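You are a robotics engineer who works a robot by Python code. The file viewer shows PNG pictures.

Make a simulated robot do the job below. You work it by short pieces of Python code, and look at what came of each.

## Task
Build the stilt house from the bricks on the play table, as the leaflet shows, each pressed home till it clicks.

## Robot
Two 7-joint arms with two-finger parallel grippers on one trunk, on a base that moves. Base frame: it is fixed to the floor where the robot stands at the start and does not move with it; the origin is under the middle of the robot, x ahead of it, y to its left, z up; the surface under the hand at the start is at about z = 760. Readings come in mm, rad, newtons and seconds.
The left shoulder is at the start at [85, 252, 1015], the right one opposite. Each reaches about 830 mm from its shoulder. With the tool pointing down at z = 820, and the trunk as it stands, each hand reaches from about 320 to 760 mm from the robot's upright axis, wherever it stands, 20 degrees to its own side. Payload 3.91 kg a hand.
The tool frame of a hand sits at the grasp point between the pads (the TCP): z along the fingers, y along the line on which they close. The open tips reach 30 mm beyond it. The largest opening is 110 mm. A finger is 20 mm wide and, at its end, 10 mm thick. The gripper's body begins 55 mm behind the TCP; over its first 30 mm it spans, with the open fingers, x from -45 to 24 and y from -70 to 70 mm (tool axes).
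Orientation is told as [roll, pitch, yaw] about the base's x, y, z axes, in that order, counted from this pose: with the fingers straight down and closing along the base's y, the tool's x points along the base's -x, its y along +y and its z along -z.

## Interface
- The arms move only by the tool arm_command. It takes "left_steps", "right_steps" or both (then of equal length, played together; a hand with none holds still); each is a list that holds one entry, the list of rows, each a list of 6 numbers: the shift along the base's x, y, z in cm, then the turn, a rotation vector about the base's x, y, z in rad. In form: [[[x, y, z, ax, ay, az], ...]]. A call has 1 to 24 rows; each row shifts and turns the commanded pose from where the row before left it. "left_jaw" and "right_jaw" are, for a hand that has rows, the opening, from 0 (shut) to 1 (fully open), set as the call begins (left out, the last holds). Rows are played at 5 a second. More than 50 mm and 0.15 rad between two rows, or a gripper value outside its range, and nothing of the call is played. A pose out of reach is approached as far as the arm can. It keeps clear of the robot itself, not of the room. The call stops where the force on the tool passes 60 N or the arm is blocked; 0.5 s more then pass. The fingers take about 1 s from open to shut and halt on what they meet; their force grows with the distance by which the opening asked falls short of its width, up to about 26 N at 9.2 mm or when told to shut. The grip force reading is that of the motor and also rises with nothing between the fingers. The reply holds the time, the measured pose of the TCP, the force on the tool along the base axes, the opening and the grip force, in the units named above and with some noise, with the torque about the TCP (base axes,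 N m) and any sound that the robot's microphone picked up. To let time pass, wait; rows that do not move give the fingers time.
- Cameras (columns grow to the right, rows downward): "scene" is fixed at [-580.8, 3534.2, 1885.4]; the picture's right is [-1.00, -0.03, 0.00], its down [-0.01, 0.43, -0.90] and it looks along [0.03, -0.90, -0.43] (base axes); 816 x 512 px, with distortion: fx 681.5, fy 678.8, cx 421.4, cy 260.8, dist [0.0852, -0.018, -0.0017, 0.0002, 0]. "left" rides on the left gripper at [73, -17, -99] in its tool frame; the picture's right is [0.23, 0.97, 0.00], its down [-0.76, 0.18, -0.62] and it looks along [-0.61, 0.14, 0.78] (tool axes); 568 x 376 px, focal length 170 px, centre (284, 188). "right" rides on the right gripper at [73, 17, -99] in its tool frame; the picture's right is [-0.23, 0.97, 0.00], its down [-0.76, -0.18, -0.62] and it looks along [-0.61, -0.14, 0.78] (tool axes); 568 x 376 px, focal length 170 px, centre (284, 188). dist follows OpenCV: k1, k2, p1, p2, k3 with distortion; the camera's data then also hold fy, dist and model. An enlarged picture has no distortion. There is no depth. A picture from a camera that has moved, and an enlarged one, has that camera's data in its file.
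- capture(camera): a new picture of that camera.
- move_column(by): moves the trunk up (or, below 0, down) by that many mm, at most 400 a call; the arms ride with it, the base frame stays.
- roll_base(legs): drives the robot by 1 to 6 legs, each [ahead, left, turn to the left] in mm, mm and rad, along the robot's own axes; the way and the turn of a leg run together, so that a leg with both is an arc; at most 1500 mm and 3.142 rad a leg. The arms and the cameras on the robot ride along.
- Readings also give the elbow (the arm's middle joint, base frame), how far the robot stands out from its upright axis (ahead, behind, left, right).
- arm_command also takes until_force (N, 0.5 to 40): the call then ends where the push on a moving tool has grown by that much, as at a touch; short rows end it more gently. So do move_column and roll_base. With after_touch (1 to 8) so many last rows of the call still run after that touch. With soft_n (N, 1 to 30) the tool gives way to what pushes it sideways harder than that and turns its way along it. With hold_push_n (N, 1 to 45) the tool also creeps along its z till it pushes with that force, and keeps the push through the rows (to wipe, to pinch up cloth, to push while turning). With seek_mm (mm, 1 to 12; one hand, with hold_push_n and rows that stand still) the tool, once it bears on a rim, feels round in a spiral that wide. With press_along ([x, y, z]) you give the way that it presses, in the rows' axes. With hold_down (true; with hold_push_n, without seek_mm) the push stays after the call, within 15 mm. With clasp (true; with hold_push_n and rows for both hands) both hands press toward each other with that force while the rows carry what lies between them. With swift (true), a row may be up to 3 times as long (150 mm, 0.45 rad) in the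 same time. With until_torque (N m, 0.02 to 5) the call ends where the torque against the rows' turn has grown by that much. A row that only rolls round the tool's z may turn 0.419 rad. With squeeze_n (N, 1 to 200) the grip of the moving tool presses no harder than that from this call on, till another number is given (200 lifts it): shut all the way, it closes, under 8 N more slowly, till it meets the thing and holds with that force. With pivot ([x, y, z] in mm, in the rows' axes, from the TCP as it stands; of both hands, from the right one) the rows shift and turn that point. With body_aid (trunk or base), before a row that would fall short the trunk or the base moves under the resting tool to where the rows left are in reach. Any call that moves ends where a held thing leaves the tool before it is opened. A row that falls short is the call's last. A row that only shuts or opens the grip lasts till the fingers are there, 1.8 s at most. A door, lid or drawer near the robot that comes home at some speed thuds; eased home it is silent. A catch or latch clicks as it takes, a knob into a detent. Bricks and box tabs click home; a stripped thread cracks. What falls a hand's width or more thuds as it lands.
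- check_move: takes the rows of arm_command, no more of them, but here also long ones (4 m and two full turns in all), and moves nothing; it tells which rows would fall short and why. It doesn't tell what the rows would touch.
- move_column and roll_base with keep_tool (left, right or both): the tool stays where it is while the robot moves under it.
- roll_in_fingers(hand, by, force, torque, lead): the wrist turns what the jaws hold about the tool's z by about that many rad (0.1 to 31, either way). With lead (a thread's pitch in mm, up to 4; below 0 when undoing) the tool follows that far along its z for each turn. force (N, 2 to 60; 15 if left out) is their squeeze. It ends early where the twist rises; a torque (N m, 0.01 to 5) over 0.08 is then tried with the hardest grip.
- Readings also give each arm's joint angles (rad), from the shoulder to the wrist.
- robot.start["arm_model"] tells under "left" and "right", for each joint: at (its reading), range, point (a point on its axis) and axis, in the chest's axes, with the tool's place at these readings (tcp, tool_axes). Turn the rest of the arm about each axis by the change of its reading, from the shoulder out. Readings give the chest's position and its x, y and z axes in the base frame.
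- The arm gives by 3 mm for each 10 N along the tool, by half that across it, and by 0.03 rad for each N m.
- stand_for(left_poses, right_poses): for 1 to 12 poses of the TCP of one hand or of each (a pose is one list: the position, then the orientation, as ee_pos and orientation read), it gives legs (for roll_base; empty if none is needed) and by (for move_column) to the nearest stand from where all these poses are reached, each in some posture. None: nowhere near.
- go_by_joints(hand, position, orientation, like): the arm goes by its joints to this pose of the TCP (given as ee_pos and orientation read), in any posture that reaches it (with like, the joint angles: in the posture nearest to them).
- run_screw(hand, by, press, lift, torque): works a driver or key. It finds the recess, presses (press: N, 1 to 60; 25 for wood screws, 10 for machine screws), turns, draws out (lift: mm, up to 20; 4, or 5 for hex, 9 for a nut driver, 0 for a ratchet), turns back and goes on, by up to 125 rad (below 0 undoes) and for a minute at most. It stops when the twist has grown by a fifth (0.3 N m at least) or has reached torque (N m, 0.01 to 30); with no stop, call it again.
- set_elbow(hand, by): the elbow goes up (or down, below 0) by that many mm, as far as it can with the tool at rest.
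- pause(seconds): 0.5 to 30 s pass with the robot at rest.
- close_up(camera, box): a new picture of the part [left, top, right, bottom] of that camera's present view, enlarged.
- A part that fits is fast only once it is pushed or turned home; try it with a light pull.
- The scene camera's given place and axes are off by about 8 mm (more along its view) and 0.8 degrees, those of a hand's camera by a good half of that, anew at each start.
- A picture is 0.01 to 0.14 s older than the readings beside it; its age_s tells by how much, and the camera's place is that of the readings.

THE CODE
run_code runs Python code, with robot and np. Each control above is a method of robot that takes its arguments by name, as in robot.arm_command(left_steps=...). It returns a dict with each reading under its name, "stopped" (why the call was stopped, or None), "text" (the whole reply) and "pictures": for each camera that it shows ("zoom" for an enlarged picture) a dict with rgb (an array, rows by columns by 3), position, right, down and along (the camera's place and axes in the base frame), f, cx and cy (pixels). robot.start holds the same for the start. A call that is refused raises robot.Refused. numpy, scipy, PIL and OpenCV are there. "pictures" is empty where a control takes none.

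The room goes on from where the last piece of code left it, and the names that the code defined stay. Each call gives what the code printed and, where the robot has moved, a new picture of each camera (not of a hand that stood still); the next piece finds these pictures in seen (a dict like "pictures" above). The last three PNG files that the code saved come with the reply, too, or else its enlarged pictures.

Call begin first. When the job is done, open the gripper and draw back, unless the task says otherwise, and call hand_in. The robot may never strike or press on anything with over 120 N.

Request:
begin()

```text
The code runs in /workdir/runs/start0.
time: 0.0
left_ee_pos: [483.2, 125.2, 996.0]
left_orientation: [0.0, 0.0, 0.001]
left_force: [-0.7, -0.1, -0.5]
left_moment: [-0.03, 0.0, -0.01]
left_gripper_width: 110.2
left_finger_force: 0.1
left_joint angles: [2.255, 0.49, -1.141, 1.77, 1.742, -2.011, 1.333]
left_elbow: [389.9, 386.4, 1051.8]
right_ee_pos: [429.9, -336.2, 1038.8]
right_orientation: [-0.001, 0.0, 0.0]
right_force: [0.1, -0.1, 0.4]
right_moment: [0.03, 0.03, 0.03]
right_gripper_width: 110.2
right_finger_force: 0.1
right_joint angles: [0.337, 2.25, 0.578, 1.927, 2.253, -1.532, 0.635]
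right_elbow: [171.0, -503.0, 1220.2]
trunk travel left (down, up): [-275.0, 239.0]
robot x, y, heading: [1.0, 3.7, -0.004]
stands out: [528.0, 319.0, 458.0, 582.0]
chest position: [68.7, -0.6, 1027.4]
chest axes: [[0.82, 0.0, -0.5723], [0.0, 1.0, 0.0], [0.5723, 0.0, 0.82]]
at 0 s; pictures: scene, right, left
```

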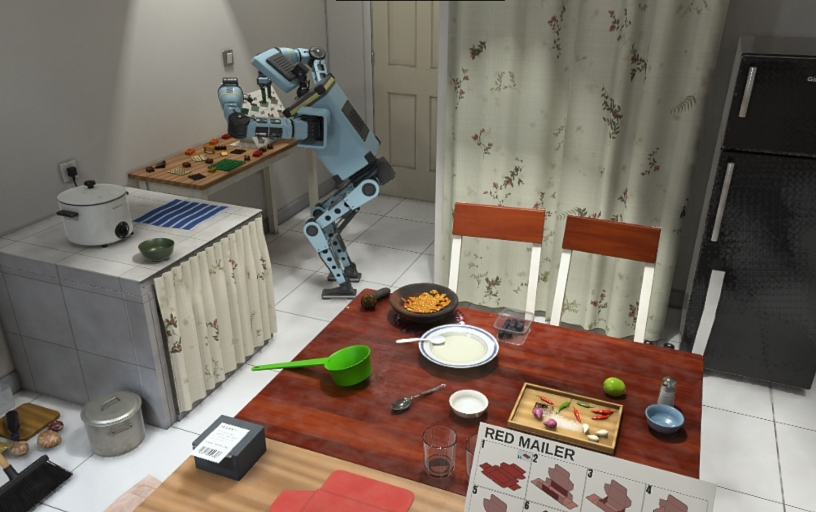

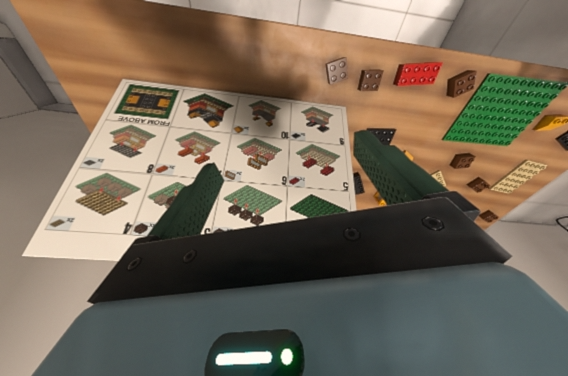

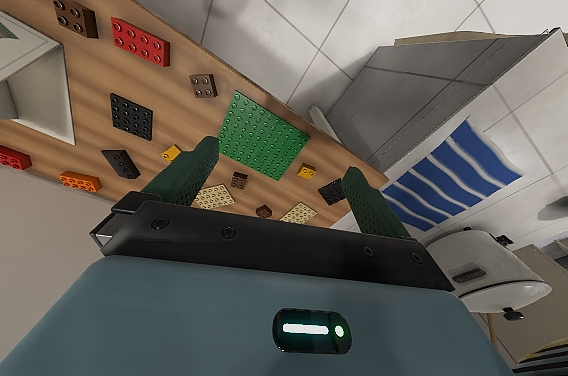

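```python
import json
print(robot.start.keys())
for k,v in robot.start['pictures'].items():
    print(k,{a:(b if a!='rgb' else b.shape) for a,b in v.items()})
print(robot.start['arm_model'])
r=robot.close_up(camera='scene',box=[110,40,350,220])
r=robot.close_up(camera='right',box=[10,60,370,280])
```

```text
dict_keys(['stopped', 'text', 'time', 'left_ee_pos', 'left_orientation', 'left_force', 'left_moment', 'left_gripper_width', 'left_finger_force', 'left_joint angles', 'left_elbow', 'right_ee_pos', 'right_orientation', 'right_force', 'right_moment', 'right_gripper_width', 'right_finger_force', 'right_joint angles', 'right_elbow', 'trunk travel left (down, up)', 'robot x, y, heading', 'stands out', 'chest position', 'chest axes', 'pictures', 'arm_model'])
scene {'position': array([-580.8, 3534.2, 1885.4]), 'right': array([-0.9995, -0.031 ,  0.    ]), 'down': array([-0.0134,  0.4323, -0.9016]), 'along': array([ 0.0279, -0.9012, -0.4325]), 'f': 681.5, 'cx': 421.4, 'cy': 260.8, 'fy': 678.8, 'dist': array([ 0.0852, -0.018 , -0.0017,  0.0002,  0.    ]), 'model': 'radial', 'age_s': 0.089, 'rgb': (512, 816, 3)}
right {'position': array([ 358.1, -320.1, 1138.1]), 'right': array([ 2.266e-01,  9.740e-01, -1.000e-04]), 'down': array([ 0.7621, -0.1772,  0.6227]), 'along': array([ 0.6065, -0.1412, -0.7825]), 'f': 169.7, 'cx': 284.0, 'cy': 188.0, 'age_s': 0.043, 'rgb': (376, 568, 3)}
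left {'position': array([ 410.5,  107.7, 1094.4]), 'right': array([-0.2277,  0.9737, -0.0017]), 'down': array([0.7615, 0.1792, 0.623 ]), 'along': array([ 0.6068,  0.1405, -0.7823]), 'f': 169.7, 'cx': 284.0, 'cy': 188.0, 'age_s': 0.04, 'rgb': (376, 568, 3)}
{'left': {'at': [2.25584, 0.49114, -1.14162, 1.77046, 1.74201, -2.0101, 1.33378], 'range': [[-1.15192, 2.96706], [-0.40143, 2.56563], [-2.56563, 2.56563], [0.03491, 2.51327], [-2.86234, 2.86234], [-2.00713, 2.00713], [-3.00197, 3.00197]], 'point': [[20.0, 182.0, 0.0], [20.0, 252.0, 0.0], [88.2, 299.1, 55.7], [249.3, 384.9, 203.5], [263.1, 307.5, 269.7], [248.9, 123.8, 368.2], [280.4, 123.8, 323.1]], 'axis': [[0.0, -1.0, 0.0], [-0.6327, 0.0, 0.7744], [-0.6829, -0.4716, -0.5579], [0.7273, -0.367, -0.58], [0.068, 0.8794, -0.4712], [-0.7969, -0.2363, -0.556], [-0.5723, 0.0001, 0.8201]], 'slides': [False, False, False, False, False, False, False], 'tcp': [357.7, 123.8, 212.4], 'tool_axes': [[-0.8201, -0.0015, -0.5723], [-0.0012, 1.0, -0.0009], [0.5723, -0.0001, -0.8201]]}, 'right': {'at': [0.3365, 2.24903, 0.5784, 1.92649, 2.25357, -1.53292, 0.63513], 'range': [[-1.15192, 2.96706], [-0.40143, 2.56563], [-2.56563, 2.56563], [0.03491, 2.51327], [-2.86234, 2.86234], [-2.00713, 2.00713], [-3.00197, 3.00197]], 'point': [[20.0, -182.0, 0.0], [20.0, -252.0, 0.0], [-0.7, -329.7, 59.1], [-29.4, -500.9, 217.5], [38.5, -460.9, 283.4], [180.8, -337.1, 373.1], [212.3, -337.1, 328.0]], 'axis': [[0.0, -1.0, 0.0], [-0.9439, 0.0, -0.3301], [-0.2071, -0.7787, 0.5923], [-0.7313, 0.5253, 0.435], [0.6813, 0.5928, 0.4295], [0.4864, -0.8051, 0.3395], [0.5724, 0.0001, -0.82]], 'slides': [False, False, False, False, False, False, False], 'tcp': [289.6, -337.1, 217.3], 'tool_axes': [[-0.82, 0.0001, -0.5724], [0.0001, 1.0, 0.0001], [0.5724, 0.0001, -0.82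]]}}
at 0 s; pictures: 002_zoom.png, 003_zoom.png
```

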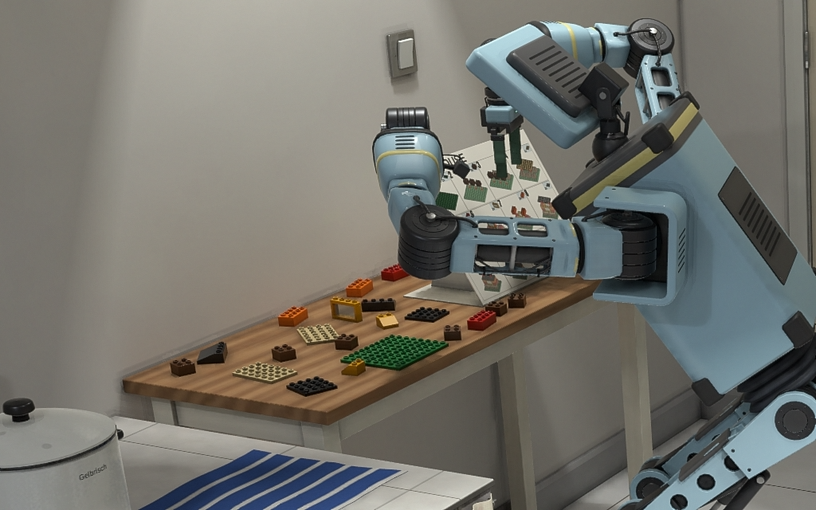

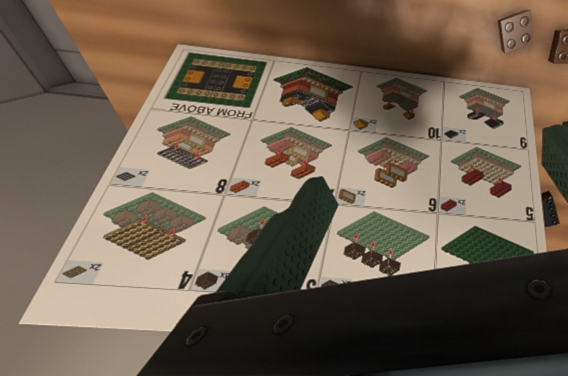

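```python
import cv2
from PIL import Image
from scipy.spatial.transform import Rotation as Rot
def save(img,name,rot=False,scale=1):
    a=np.asarray(img)
    if rot: a=a[::-1,::-1]
    if scale!=1: a=cv2.resize(np.ascontiguousarray(a),None,fx=scale,fy=scale,interpolation=cv2.INTER_CUBIC)
    Image.fromarray(np.ascontiguousarray(a)).save(name)
def zoom(cam,box):
    return robot.close_up(camera=cam,box=[float(b) for b in box])['pictures']['zoom']
def ray(p,u,v):
    d=p['along']+p['right']*(u-p['cx'])/p['f']+p['down']*(v-p['cy'])/p.get('fy',p['f'])
    return d/np.linalg.norm(d)
def hit(p,u,v,z):
    d=ray(p,u,v); t=(z-p['position'][2])/d[2]
    return p['position']+t*d
def proj(p,X):
    X=np.asarray(X,float)-p['position']
    z=X@p['along']
    return np.stack([p['cx']+p['f']*(X@p['right'])/z,p['cy']+p.get('fy',p['f'])*(X@p['down'])/z],-1)
z1=zoom('right',[100,70,240,163]); 
print({a:(b if a!='rgb' else b.shape) for a,b in z1.items()})
z2=zoom('right',[220,90,360,183])
save(z1['rgb'],'a.png',True,2);save(z2['rgb'],'b.png',True,2)
p=robot.start['pictures']['right']
for uv in [(123,79),(346,106)]: print(hit(p,*uv,760))
p=robot.start['pictures']['left']
for uv in [(236,91),(310,135),(278,181),(214,146)]: print(hit(p,*uv,760))
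```

```text
{'position': array([ 358.1, -320.1, 1138.1]), 'right': array([ 2.266e-01,  9.740e-01, -1.000e-04]), 'down': array([ 0.7621, -0.1772,  0.6227]), 'along': array([ 0.6065, -0.1412, -0.7825]), 'f': 686.2, 'cx': 744.9, 'cy': 477.1, 'age_s': 0.043, 'rgb': (376, 568, 3)}
[ 326.76550953 -624.35524645  760.        ]
[ 470.13713578 -215.3084398   760.        ]
[479.8336684   37.95230088 760.        ]
[524.83250854 187.68328351 760.        ]
[651.98149796 148.54358572 760.        ]
[593.55272493  -1.4674268  760.        ]
at 0 s; pictures: a.png, b.png
```

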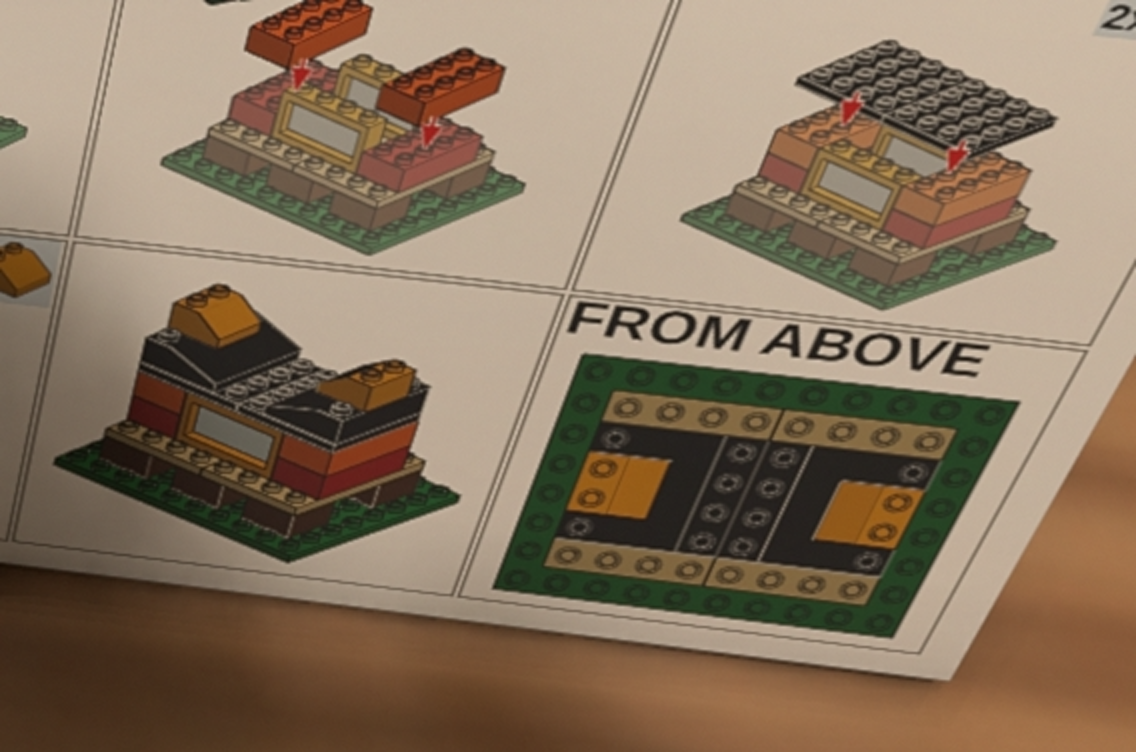

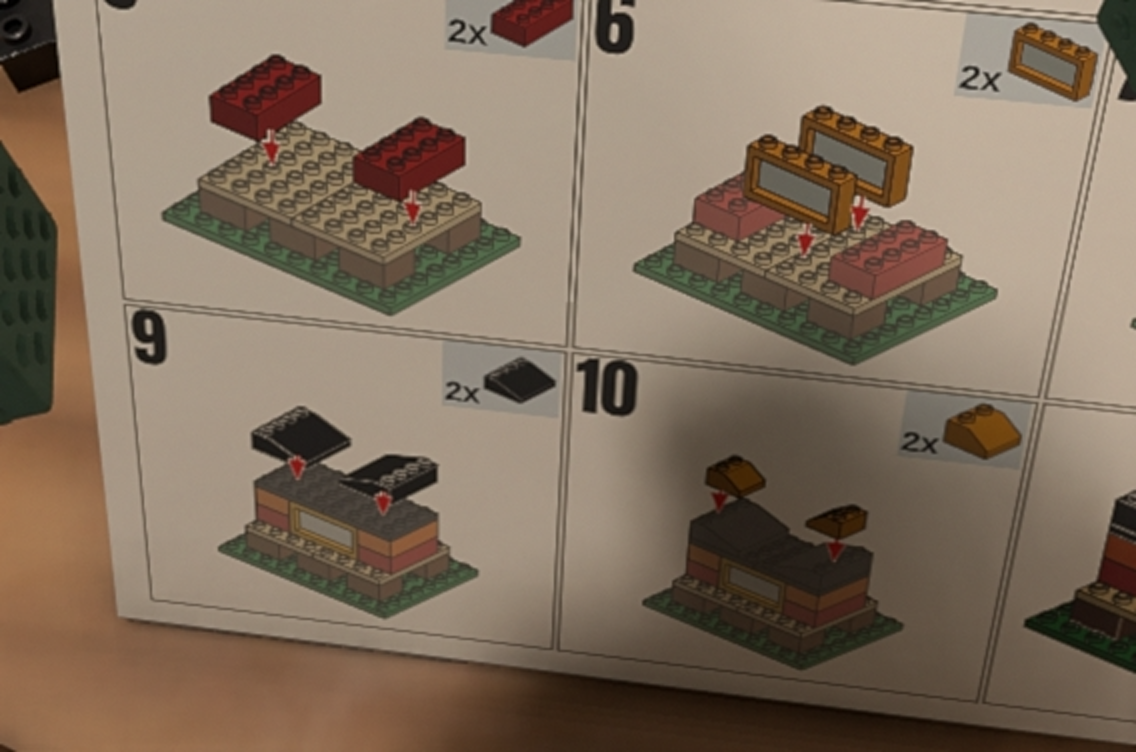

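```python
R0=np.diag([-1.,1,-1])
def Rof(o): return Rot.from_euler('xyz',o).as_matrix()@R0
def oof(R): return Rot.from_matrix(R@R0).as_euler('xyz')
p=robot.start['pictures']['right']
BR=hit(p,123,79,760);BL=hit(p,346,106,760)
e=(BL-BR)/np.linalg.norm(BL-BR)
d=ray(p,22,255); t=((BR-p['position'])@e)/(d@e); TR=p['position']+t*d
print(BR,BL,TR,np.linalg.norm(TR-BR),TR+BL-BR)
z1=zoom('right',[40,120,220,240]); save(z1['rgb'],'a.png',True,2)
z1=zoom('right',[200,150,360,256]); save(z1['rgb'],'b.png',True,2)
z1=zoom('scene',[130,125,300,195]); save(z1['rgb'],'c.png',False,1.5)
```

```text
[ 326.76550953 -624.35524645  760.        ] [ 470.13713578 -215.3084398   760.        ] [ 473.76806112 -675.87989972 1026.79804233] 308.94293237099964 [ 617.13968738 -266.83309308 1026.79804233]
at 0 s; pictures: a.png, b.png, c.png
```

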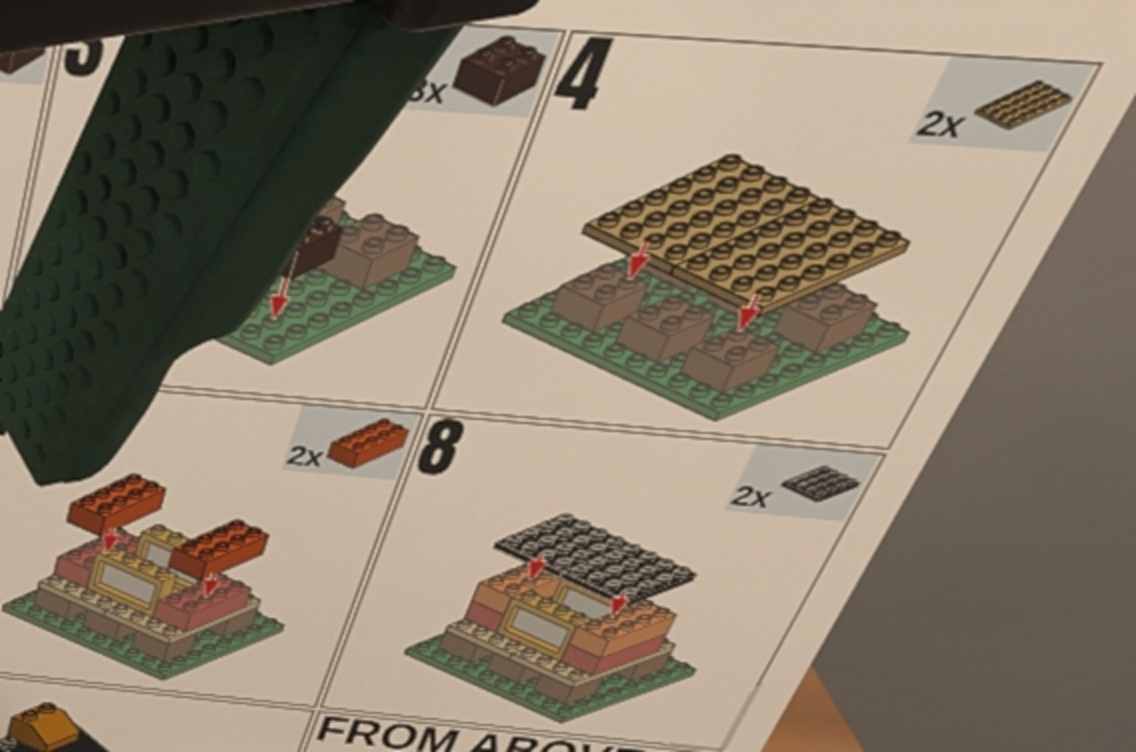

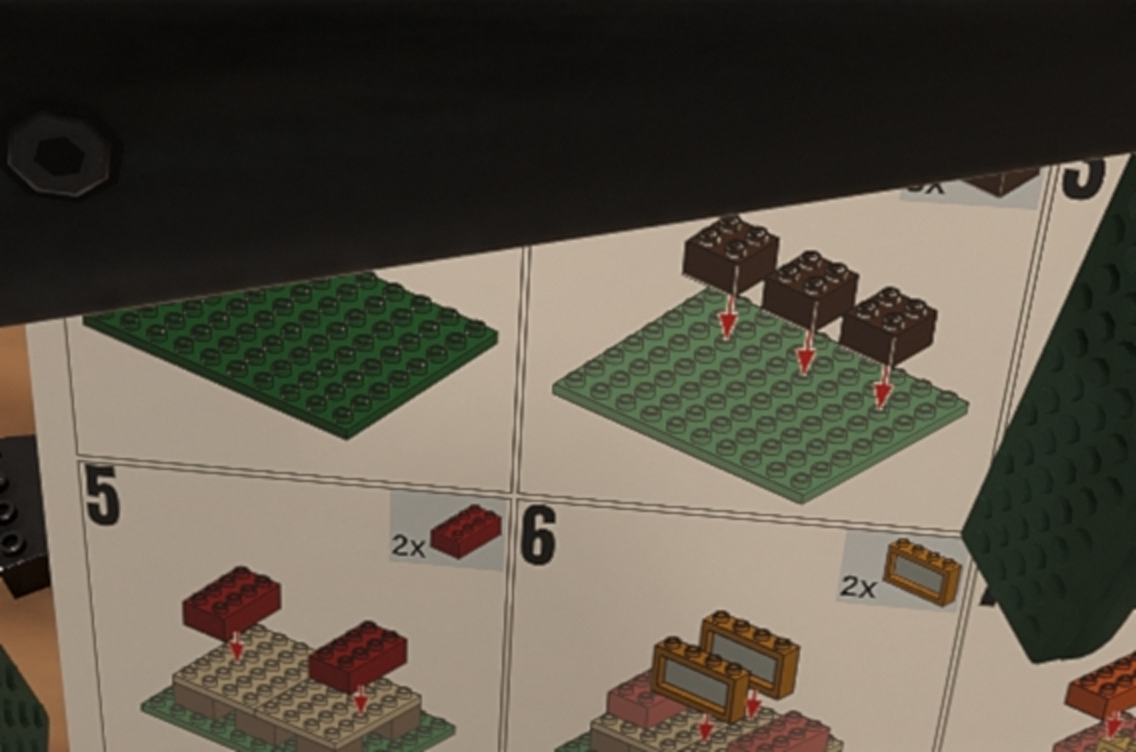

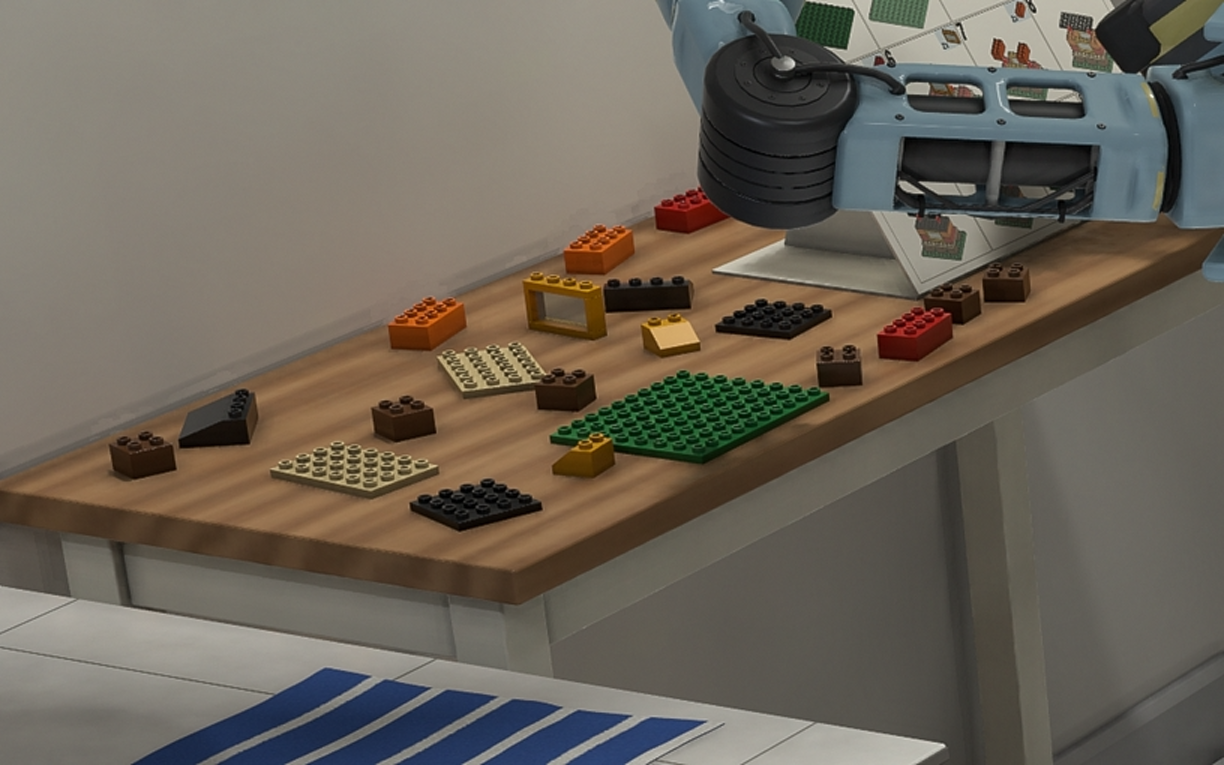

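```python
S={'last':robot.start}
def upd(r):
    S['last']=r
    return r
def pose(h):
    r=S['last']; return np.array(r[h+'_ee_pos'],float),Rof(r[h+'_orientation'])
def rows_to(p0,Ra,p1,Rb,step=40,astep=0.12,n=None):
    dp=np.asarray(p1,float)-p0; rv=Rot.from_matrix(Rb@Ra.T).as_rotvec()
    if n is None: n=int(max(1,np.ceil(np.linalg.norm(dp)/step),np.ceil(np.linalg.norm(rv)/astep)))
    return [list(dp/n/10)+list(rv/n) for _ in range(n)]
def brief(r,h):
    return f"t={r['time']:.1f} {h} pos={np.round(r[h+'_ee_pos'],1)} o={np.round(r[h+'_orientation'],3)} F={np.round(r[h+'_force'],1)} M={np.round(r[h+'_moment'],2)} w={r[h+'_gripper_width']:.1f} ff={r[h+'_finger_force']:.1f} stopped={r['stopped']}"
def cmd(h,rows,jaw=None,**kw):
    a={h+'_steps':[[[float(x) for x in r] for r in rows]]}
    if jaw is not None: a[h+'_jaw']=float(jaw)
    return upd(robot.arm_command(**a,**kw))
def chk(h,p,R):
    p0,Ra=pose(h)
    rows=rows_to(p0,Ra,p,R,n=8)
    return robot.check_move(**{h+'_steps':[[[float(x) for x in r] for r in rows]]})
def move(h,p,R=None,jaw=None,step=40,astep=0.12,quiet=False,**kw):
    p0,Ra=pose(h)
    if R is None: R=Ra
    rows=rows_to(p0,Ra,p,R,step,astep)
    while rows:
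        r=cmd(h,rows[:24],jaw,**kw); rows=rows[24:]
        if r['stopped']: break
    if not quiet or r['stopped']: print(brief(r,h))
    return r
c=chk('right',[400,-370,1100],Rof([0,-0.5,-0.1])); print(c['text'])
```

```text
every row is in reach
at 0 s; pictures: scene
```

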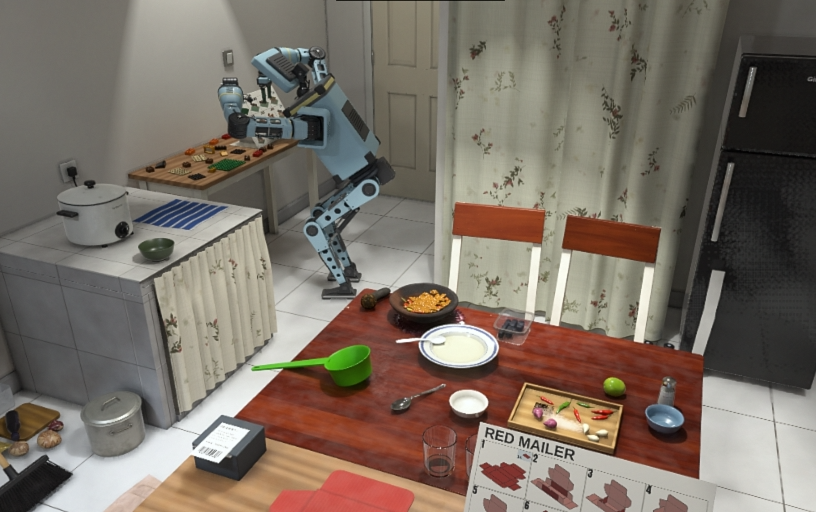

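```python
r=move('right',[410,-370,1100],Rof([0,-0.5,-0.1]))
print(r['text'])
```

```text
t=1.6 right pos=[ 409.5 -370.  1099. ] o=[ 0.002 -0.498 -0.102] F=[ 0.5 -0.9 -0.9] M=[-0.03  0.03 -0.01] w=110.2 ff=0.0 stopped=None
time: 1.6
left_ee_pos: [483.4, 125.4, 995.9]
left_orientation: [0.0, 0.0, 0.001]
left_force: [0.6, 0.4, -1.1]
left_moment: [-0.02, 0.01, 0.01]
left_gripper_width: 110.2
left_finger_force: 0.0
left_joint angles: [2.255, 0.49, -1.141, 1.77, 1.742, -2.011, 1.333]
left_elbow: [389.9, 386.4, 1051.8]
right_ee_pos: [409.5, -370.0, 1099.0]
right_orientation: [0.002, -0.498, -0.102]
right_force: [0.5, -0.9, -0.9]
right_moment: [-0.03, 0.03, -0.01]
right_gripper_width: 110.2
right_finger_force: 0.0
right_joint angles: [0.731, 2.012, 0.525, 2.136, 1.944, -1.478, 0.829]
right_elbow: [93.1, -544.6, 1174.1]
right joints allow a turn about the tool's z of: [2.443, -3.84]
trunk travel left (down, up): [-275.0, 239.0]
robot x, y, heading: [1.0, 3.7, -0.004]
stands out: [528.0, 319.0, 458.0, 626.0]
chest position: [68.8, -0.5, 1027.3]
chest axes: [[0.8199, 0.0, -0.5724], [0.0, 1.0, -0.0001], [0.5724, 0.0001, 0.8199]]
at 2 s; pictures: scene, right
```

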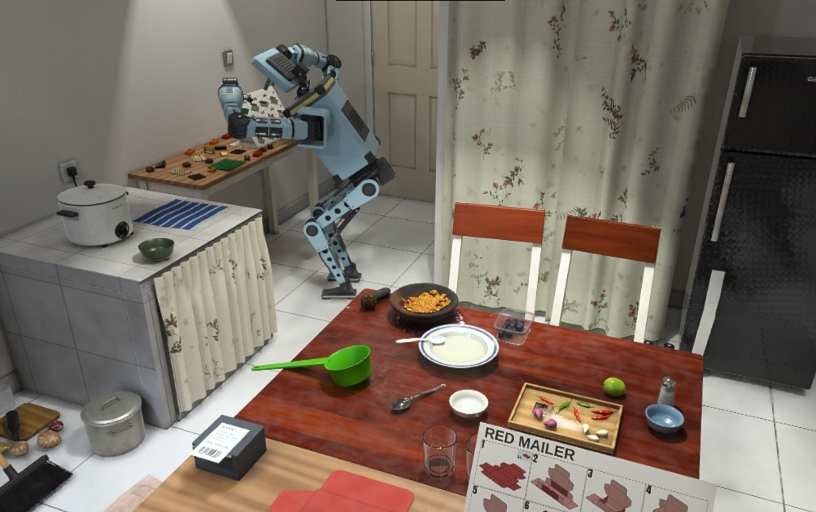

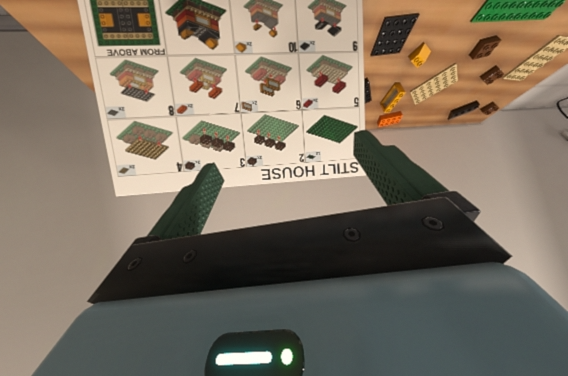

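```python
z1=zoom('right',[235,100,365,186]); save(z1['rgb'],'a.png',True,2)
z1=zoom('right',[110,100,250,192]); save(z1['rgb'],'b.png',True,2)
z1=zoom('right',[225,45,365,125]); save(z1['rgb'],'c.png',True,2)
```

```text
at 2 s; pictures: a.png, b.png, c.png
```

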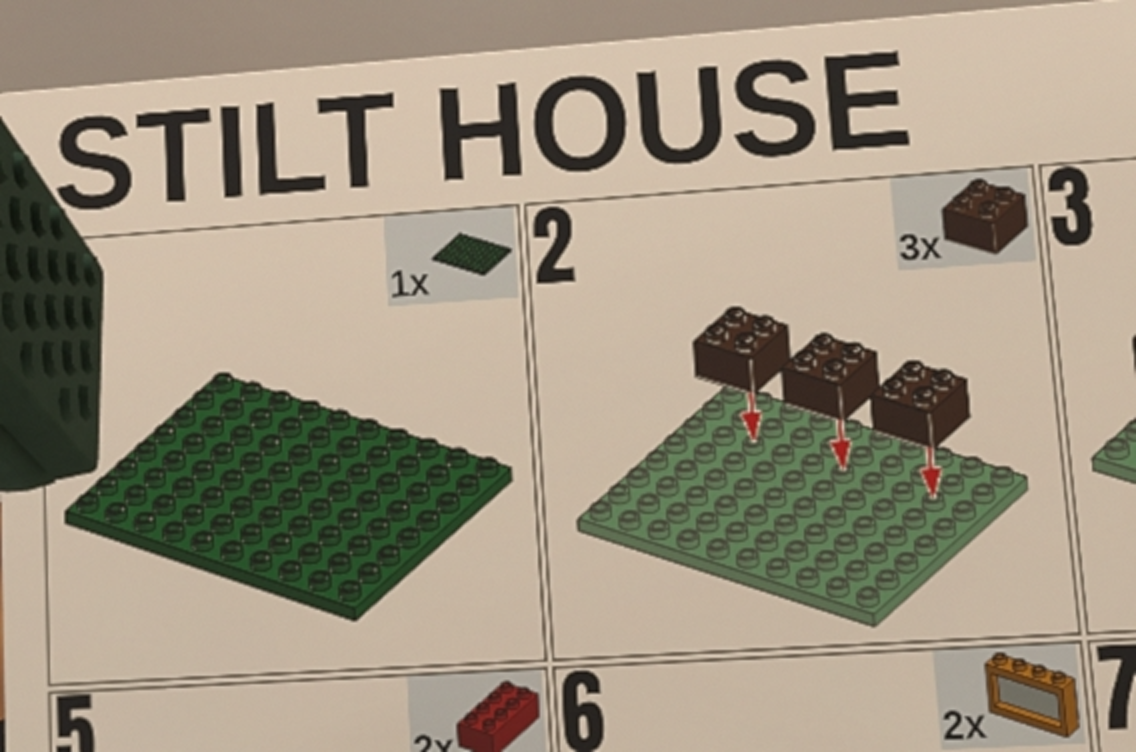

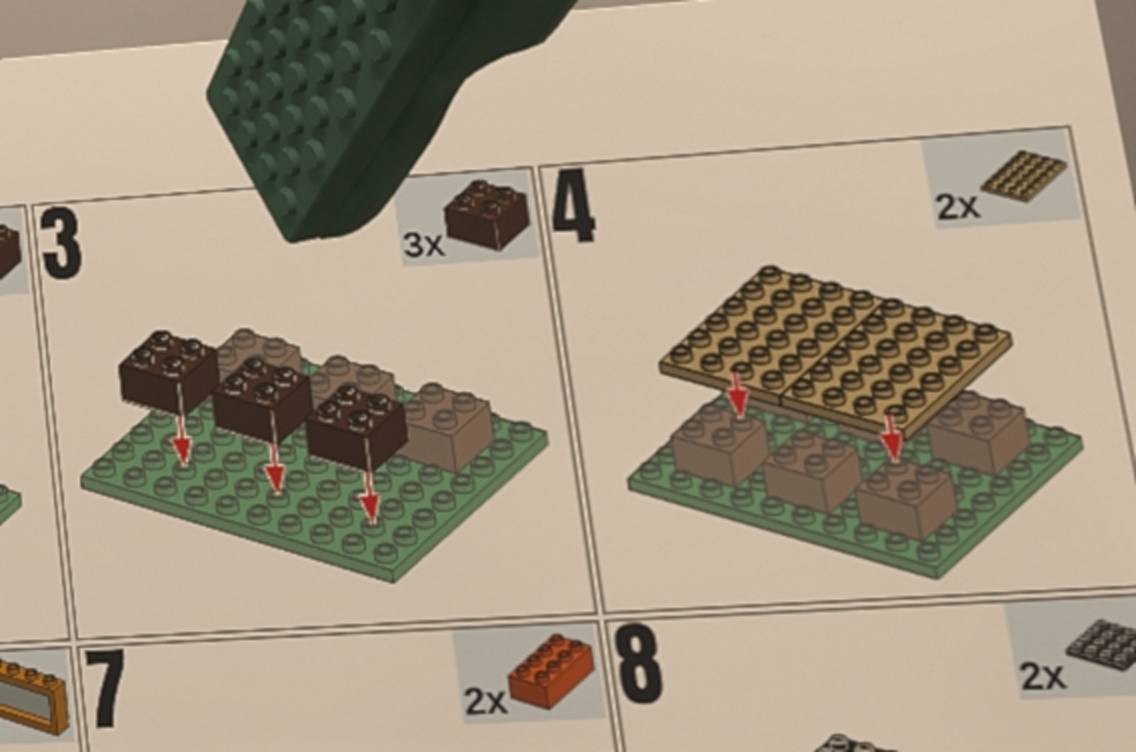

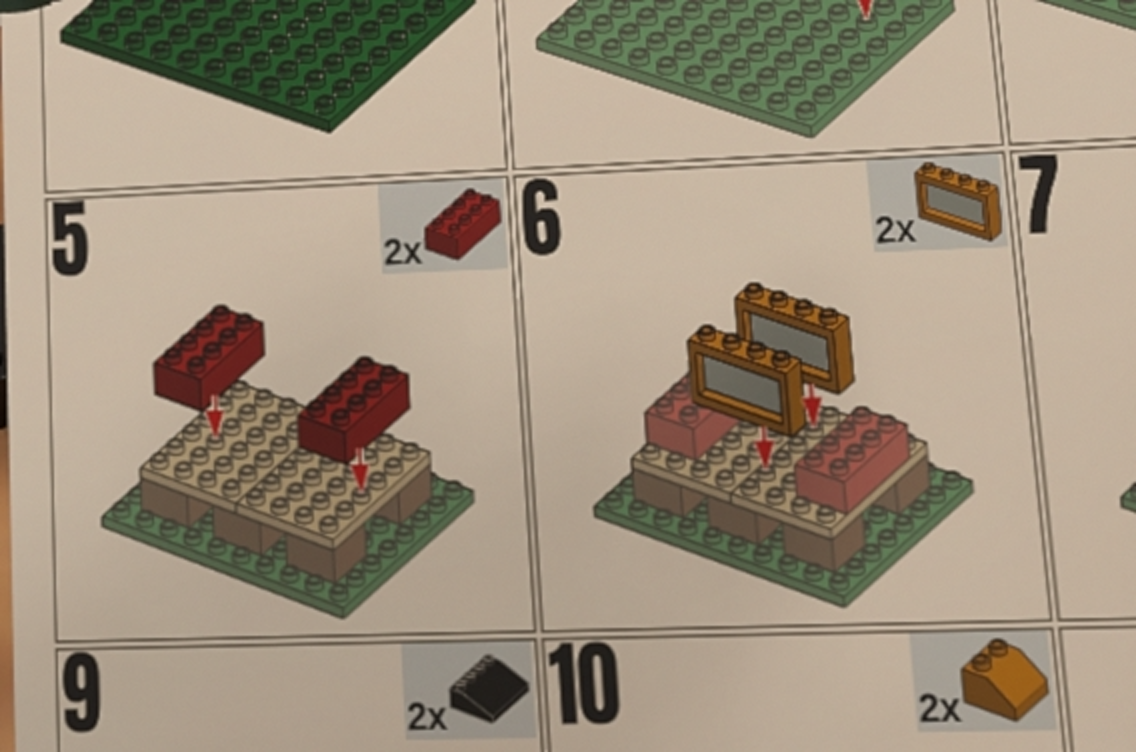

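```python
z1=zoom('right',[100,48,240,128]); save(z1['rgb'],'a.png',True,2)
z1=zoom('right',[85,0,240,70]); save(z1['rgb'],'b.png',True,2)
z1=zoom('right',[225,0,365,62]); save(z1['rgb'],'c.png',True,2)
```

```text
at 2 s; pictures: a.png, b.png, c.png
```

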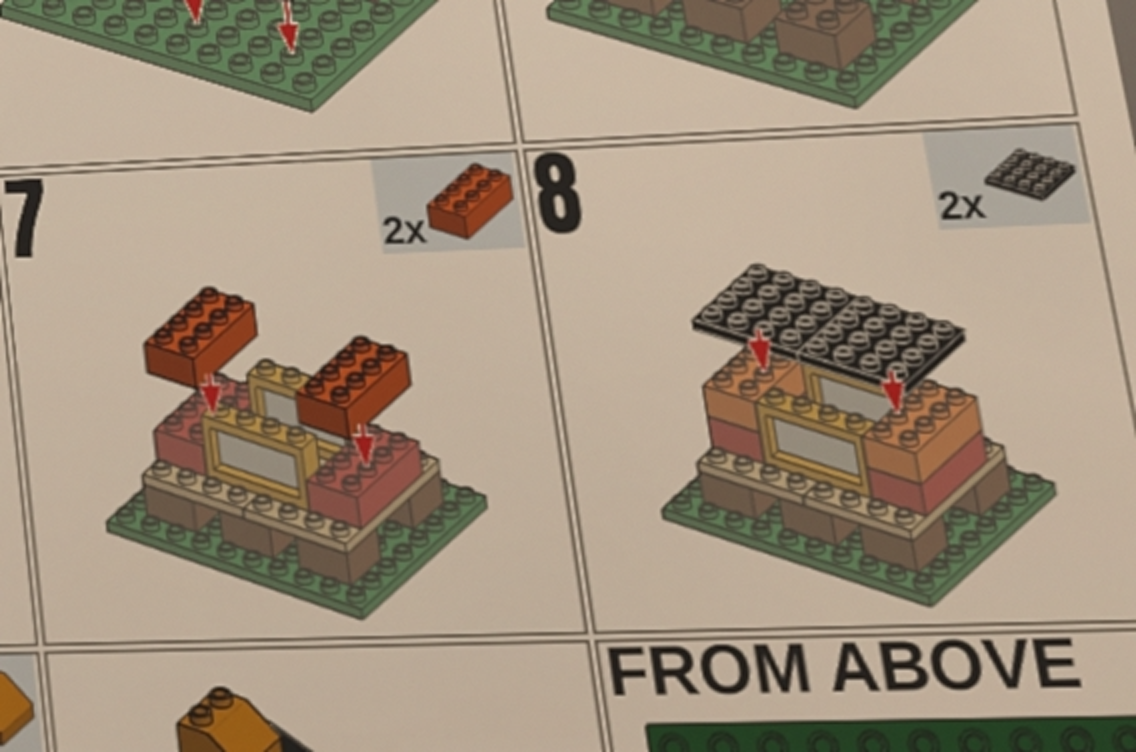

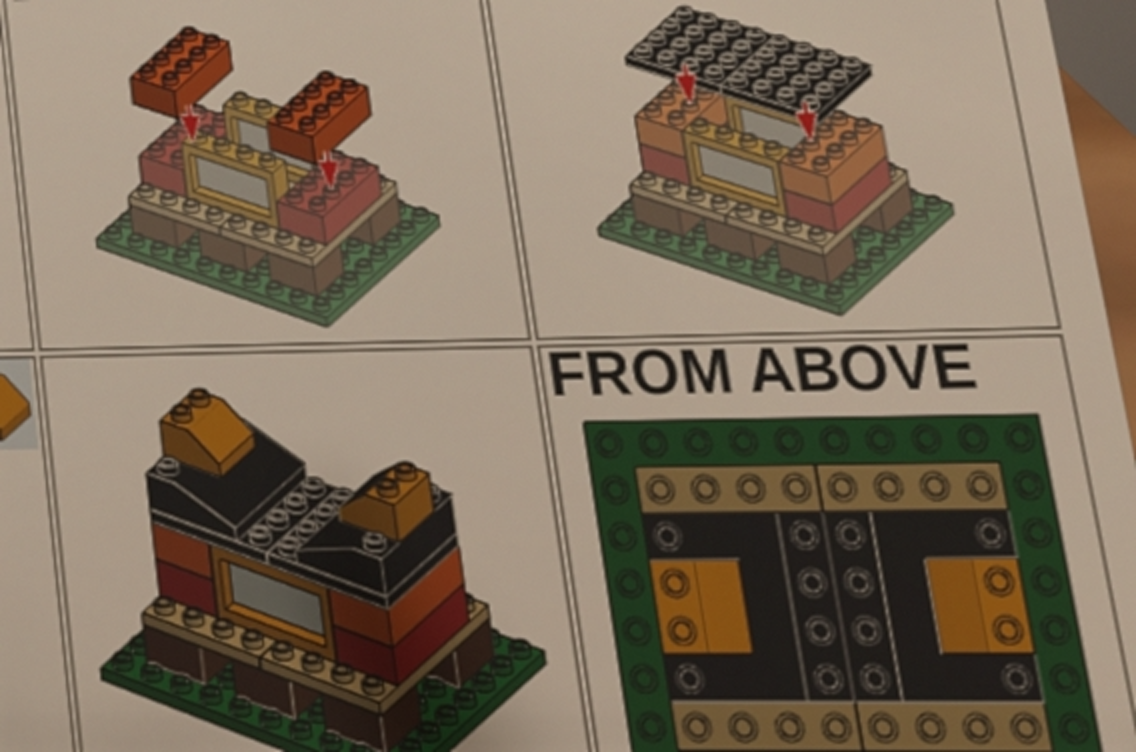

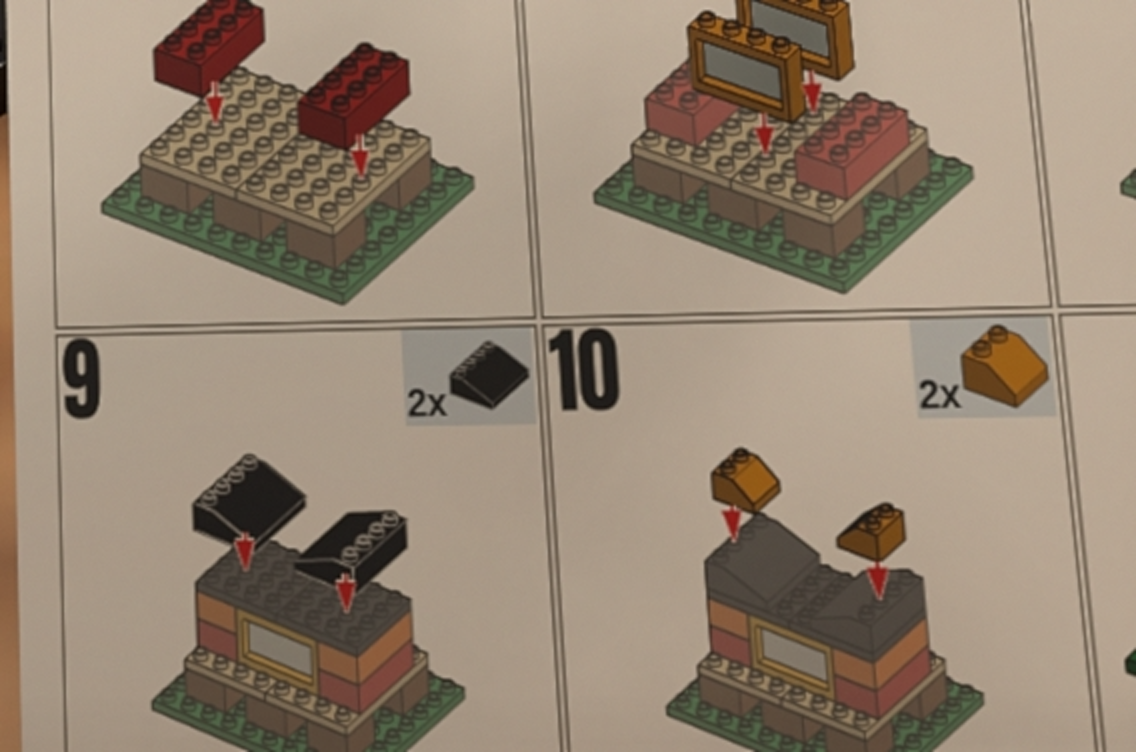

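```python
c=chk('left',[600,60,1020],Rof([0,-0.15,-0.5])); print(c['text'])
c=chk('left',[600,100,1000],Rof([0,-0.15,-0.3])); print(c['text'])
```

```text
every row is in reach
every row is in reach
at 2 s; pictures: scene
```

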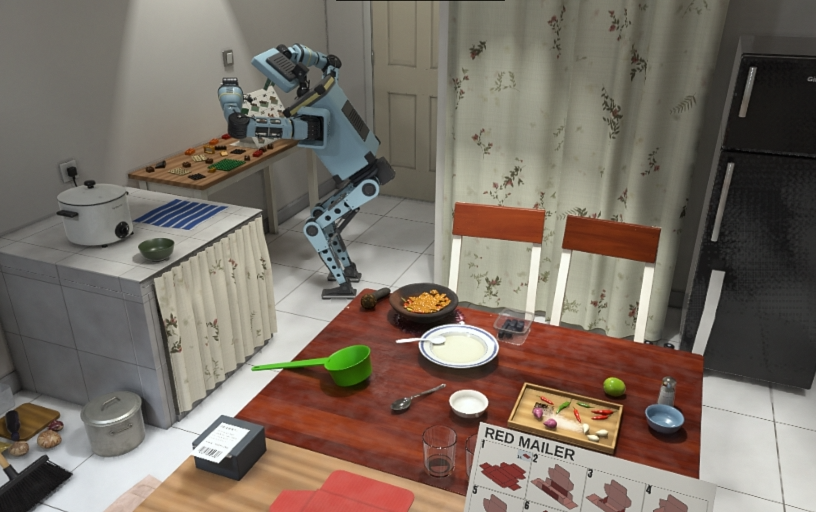

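```python
r=move('left',[600,60,1020],Rof([0,-0.15,-0.5]))
print(r['left_joint angles'],r['left_elbow'])
pl=r['pictures']['left']; save(pl['rgb'],'a.png',True,2)
```

```text
t=3.0 left pos=[ 599.2   57.2 1020.2] o=[ 0.    -0.148 -0.5  ] F=[-0.2 -0.1  0.7] M=[ 0.02 -0.02 -0.04] w=110.2 ff=0.1 stopped=None
[2.435, 0.253, -1.389, 1.243, 1.66, -1.752, 0.52] [401.8, 306.1, 1107.5]
Traceback (most recent call last):
  File "code9", line 4, in <module>
    pl=r['pictures']['left']; save(pl['rgb'],'a.png',True,2)
       ~~~~~~~~~~~~~^^^^^^^^
KeyError: 'left'
at 3 s; pictures: scene, left
```

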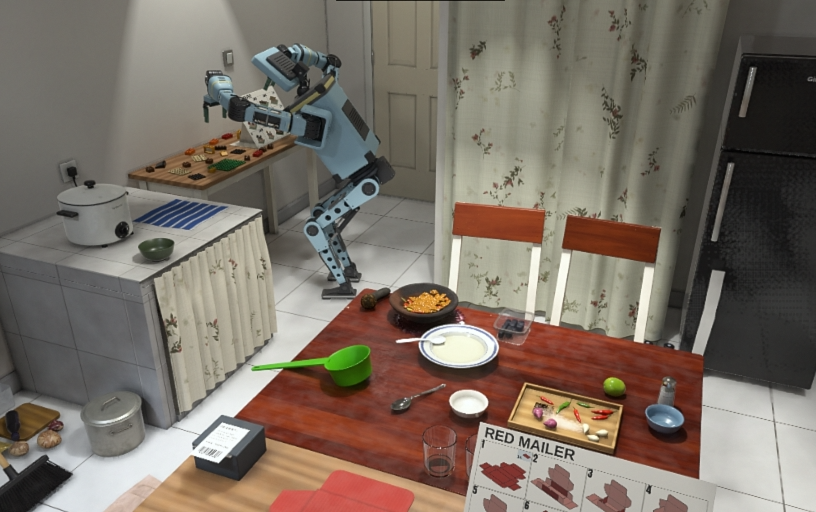

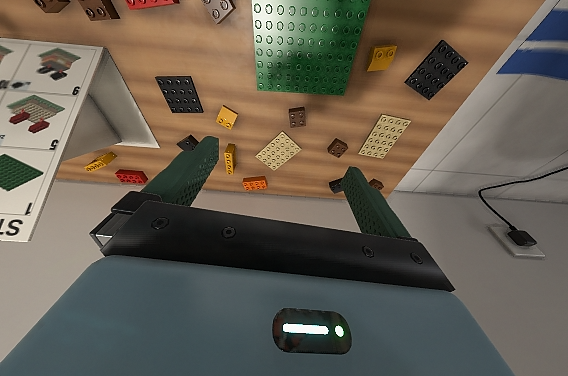

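```python
def cap(cam):
    return robot.capture(camera=cam)['pictures'][cam]
def ortho_from(pics,x0,x1,y0,y1,z,res):
    xs=np.arange(x1,x0,-res); ys=np.arange(y1,y0,-res)
    X,Y=np.meshgrid(xs,ys,indexing='ij'); P=np.stack([X,Y,np.full_like(X,z,dtype=float)],-1)
    out=np.zeros(X.shape+(3,),np.uint8)
    for p in pics:
        uv=proj(p,P).astype(np.float32)-0.5; H,W=p['rgb'].shape[:2]
        m=(uv[...,0]>=0)&(uv[...,0]<=W-1)&(uv[...,1]>=0)&(uv[...,1]<=H-1)&((P-p['position'])@p['along']>0)
        w=cv2.remap(np.ascontiguousarray(p['rgb']),uv[...,0],uv[...,1],cv2.INTER_CUBIC)
        out[m]=w[m]
    return out
def grid(img,x0,x1,y0,y1,res,g=50):
    img=img.copy()
    for x in np.arange(np.ceil(x0/g)*g,x1,g):
        v=int(round((x1-x)/res)); cv2.line(img,(0,v),(12,v),(0,255,255),1); cv2.putText(img,str(int(x)),(14,v+4),0,0.4,(0,255,255),1)
        for y in np.arange(np.ceil(y0/g)*g,y1,g):
            u=int(round((y1-y)/res)); cv2.drawMarker(img,(u,v),(0,255,255),cv2.MARKER_CROSS,5,1)
    for y in np.arange(np.ceil(y0/g)*g,y1,g):
        u=int(round((y1-y)/res)); cv2.putText(img,str(int(y)),(u-12,12),0,0.4,(0,255,255),1)
    return img
pl=cap('left')
pics=[pl]
for u in (60,200,340):
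    for v in (0,100):
        pics.append(zoom('left',[u,v,u+156,v+103]))
im=ortho_from(pics,350,1050,-450,450,770,0.7)
save(grid(im,350,1050,-450,450,0.7),'a.png')
```

```text
at 3 s; pictures: a.png
```

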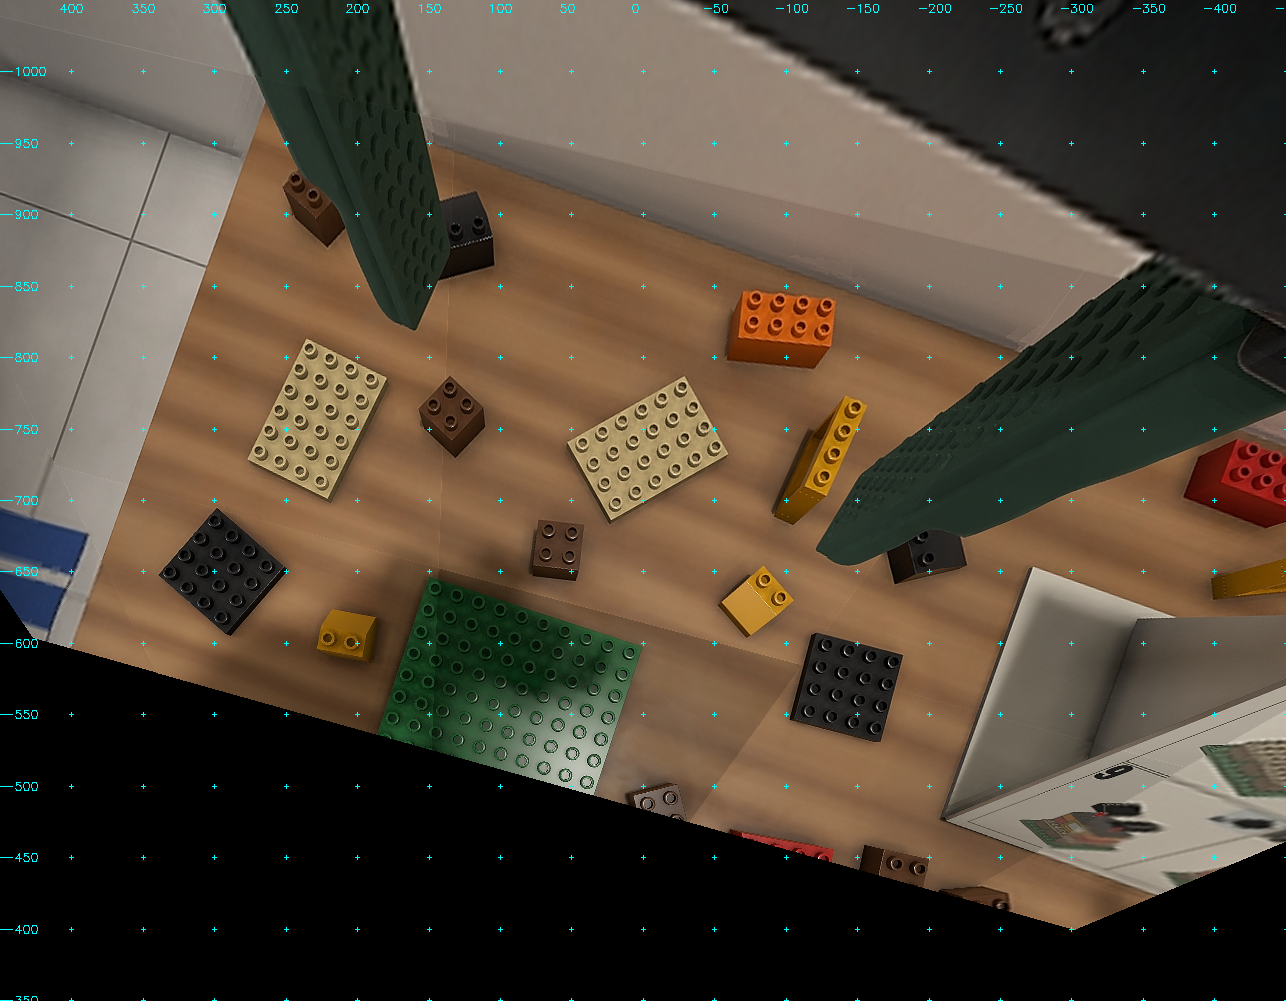

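```python
r=move('left',[560,92,900],Rof([0,0,-0.33]))
print(r['left_joint angles'],r['left_elbow'])
for k in range(3):
    c=robot.capture(camera='left'); p=c['pictures']['left']; print(c.get('left_ee_pos'),c.get('left_orientation'),p['position'],p['right'],p['along'])
print(c['text'])
uv=proj(p,[550,92,768]); print(uv)
z1=zoom('left',[uv[0]-48,uv[1]-32,uv[0]+48,uv[1]+32]); save(z1['rgb'],'a.png',True,2)
```

```text
t=4.3 left pos=[559.8  93.9 898.8] o=[ 0.003 -0.001 -0.329] F=[ 0.5 -1.3  0.3] M=[0.02 0.   0.  ] w=110.2 ff=0.0 stopped=None
[2.246, 0.401, -1.477, 1.515, 1.627, -1.698, 0.791] [399.8, 352.1, 1051.4]
None None [484.  102.3 997.9] [0.1008 0.9949 0.0027] [ 0.6231 -0.061  -0.7798]
None None [484.  102.3 997.9] [0.1008 0.9949 0.0027] [ 0.6231 -0.061  -0.7798]
None None [484.  102.3 997.9] [0.1008 0.9949 0.0027] [ 0.6231 -0.061  -0.7798]
taken
[280.7635304  117.44113156]
at 4 s; pictures: scene, left, a.png
```

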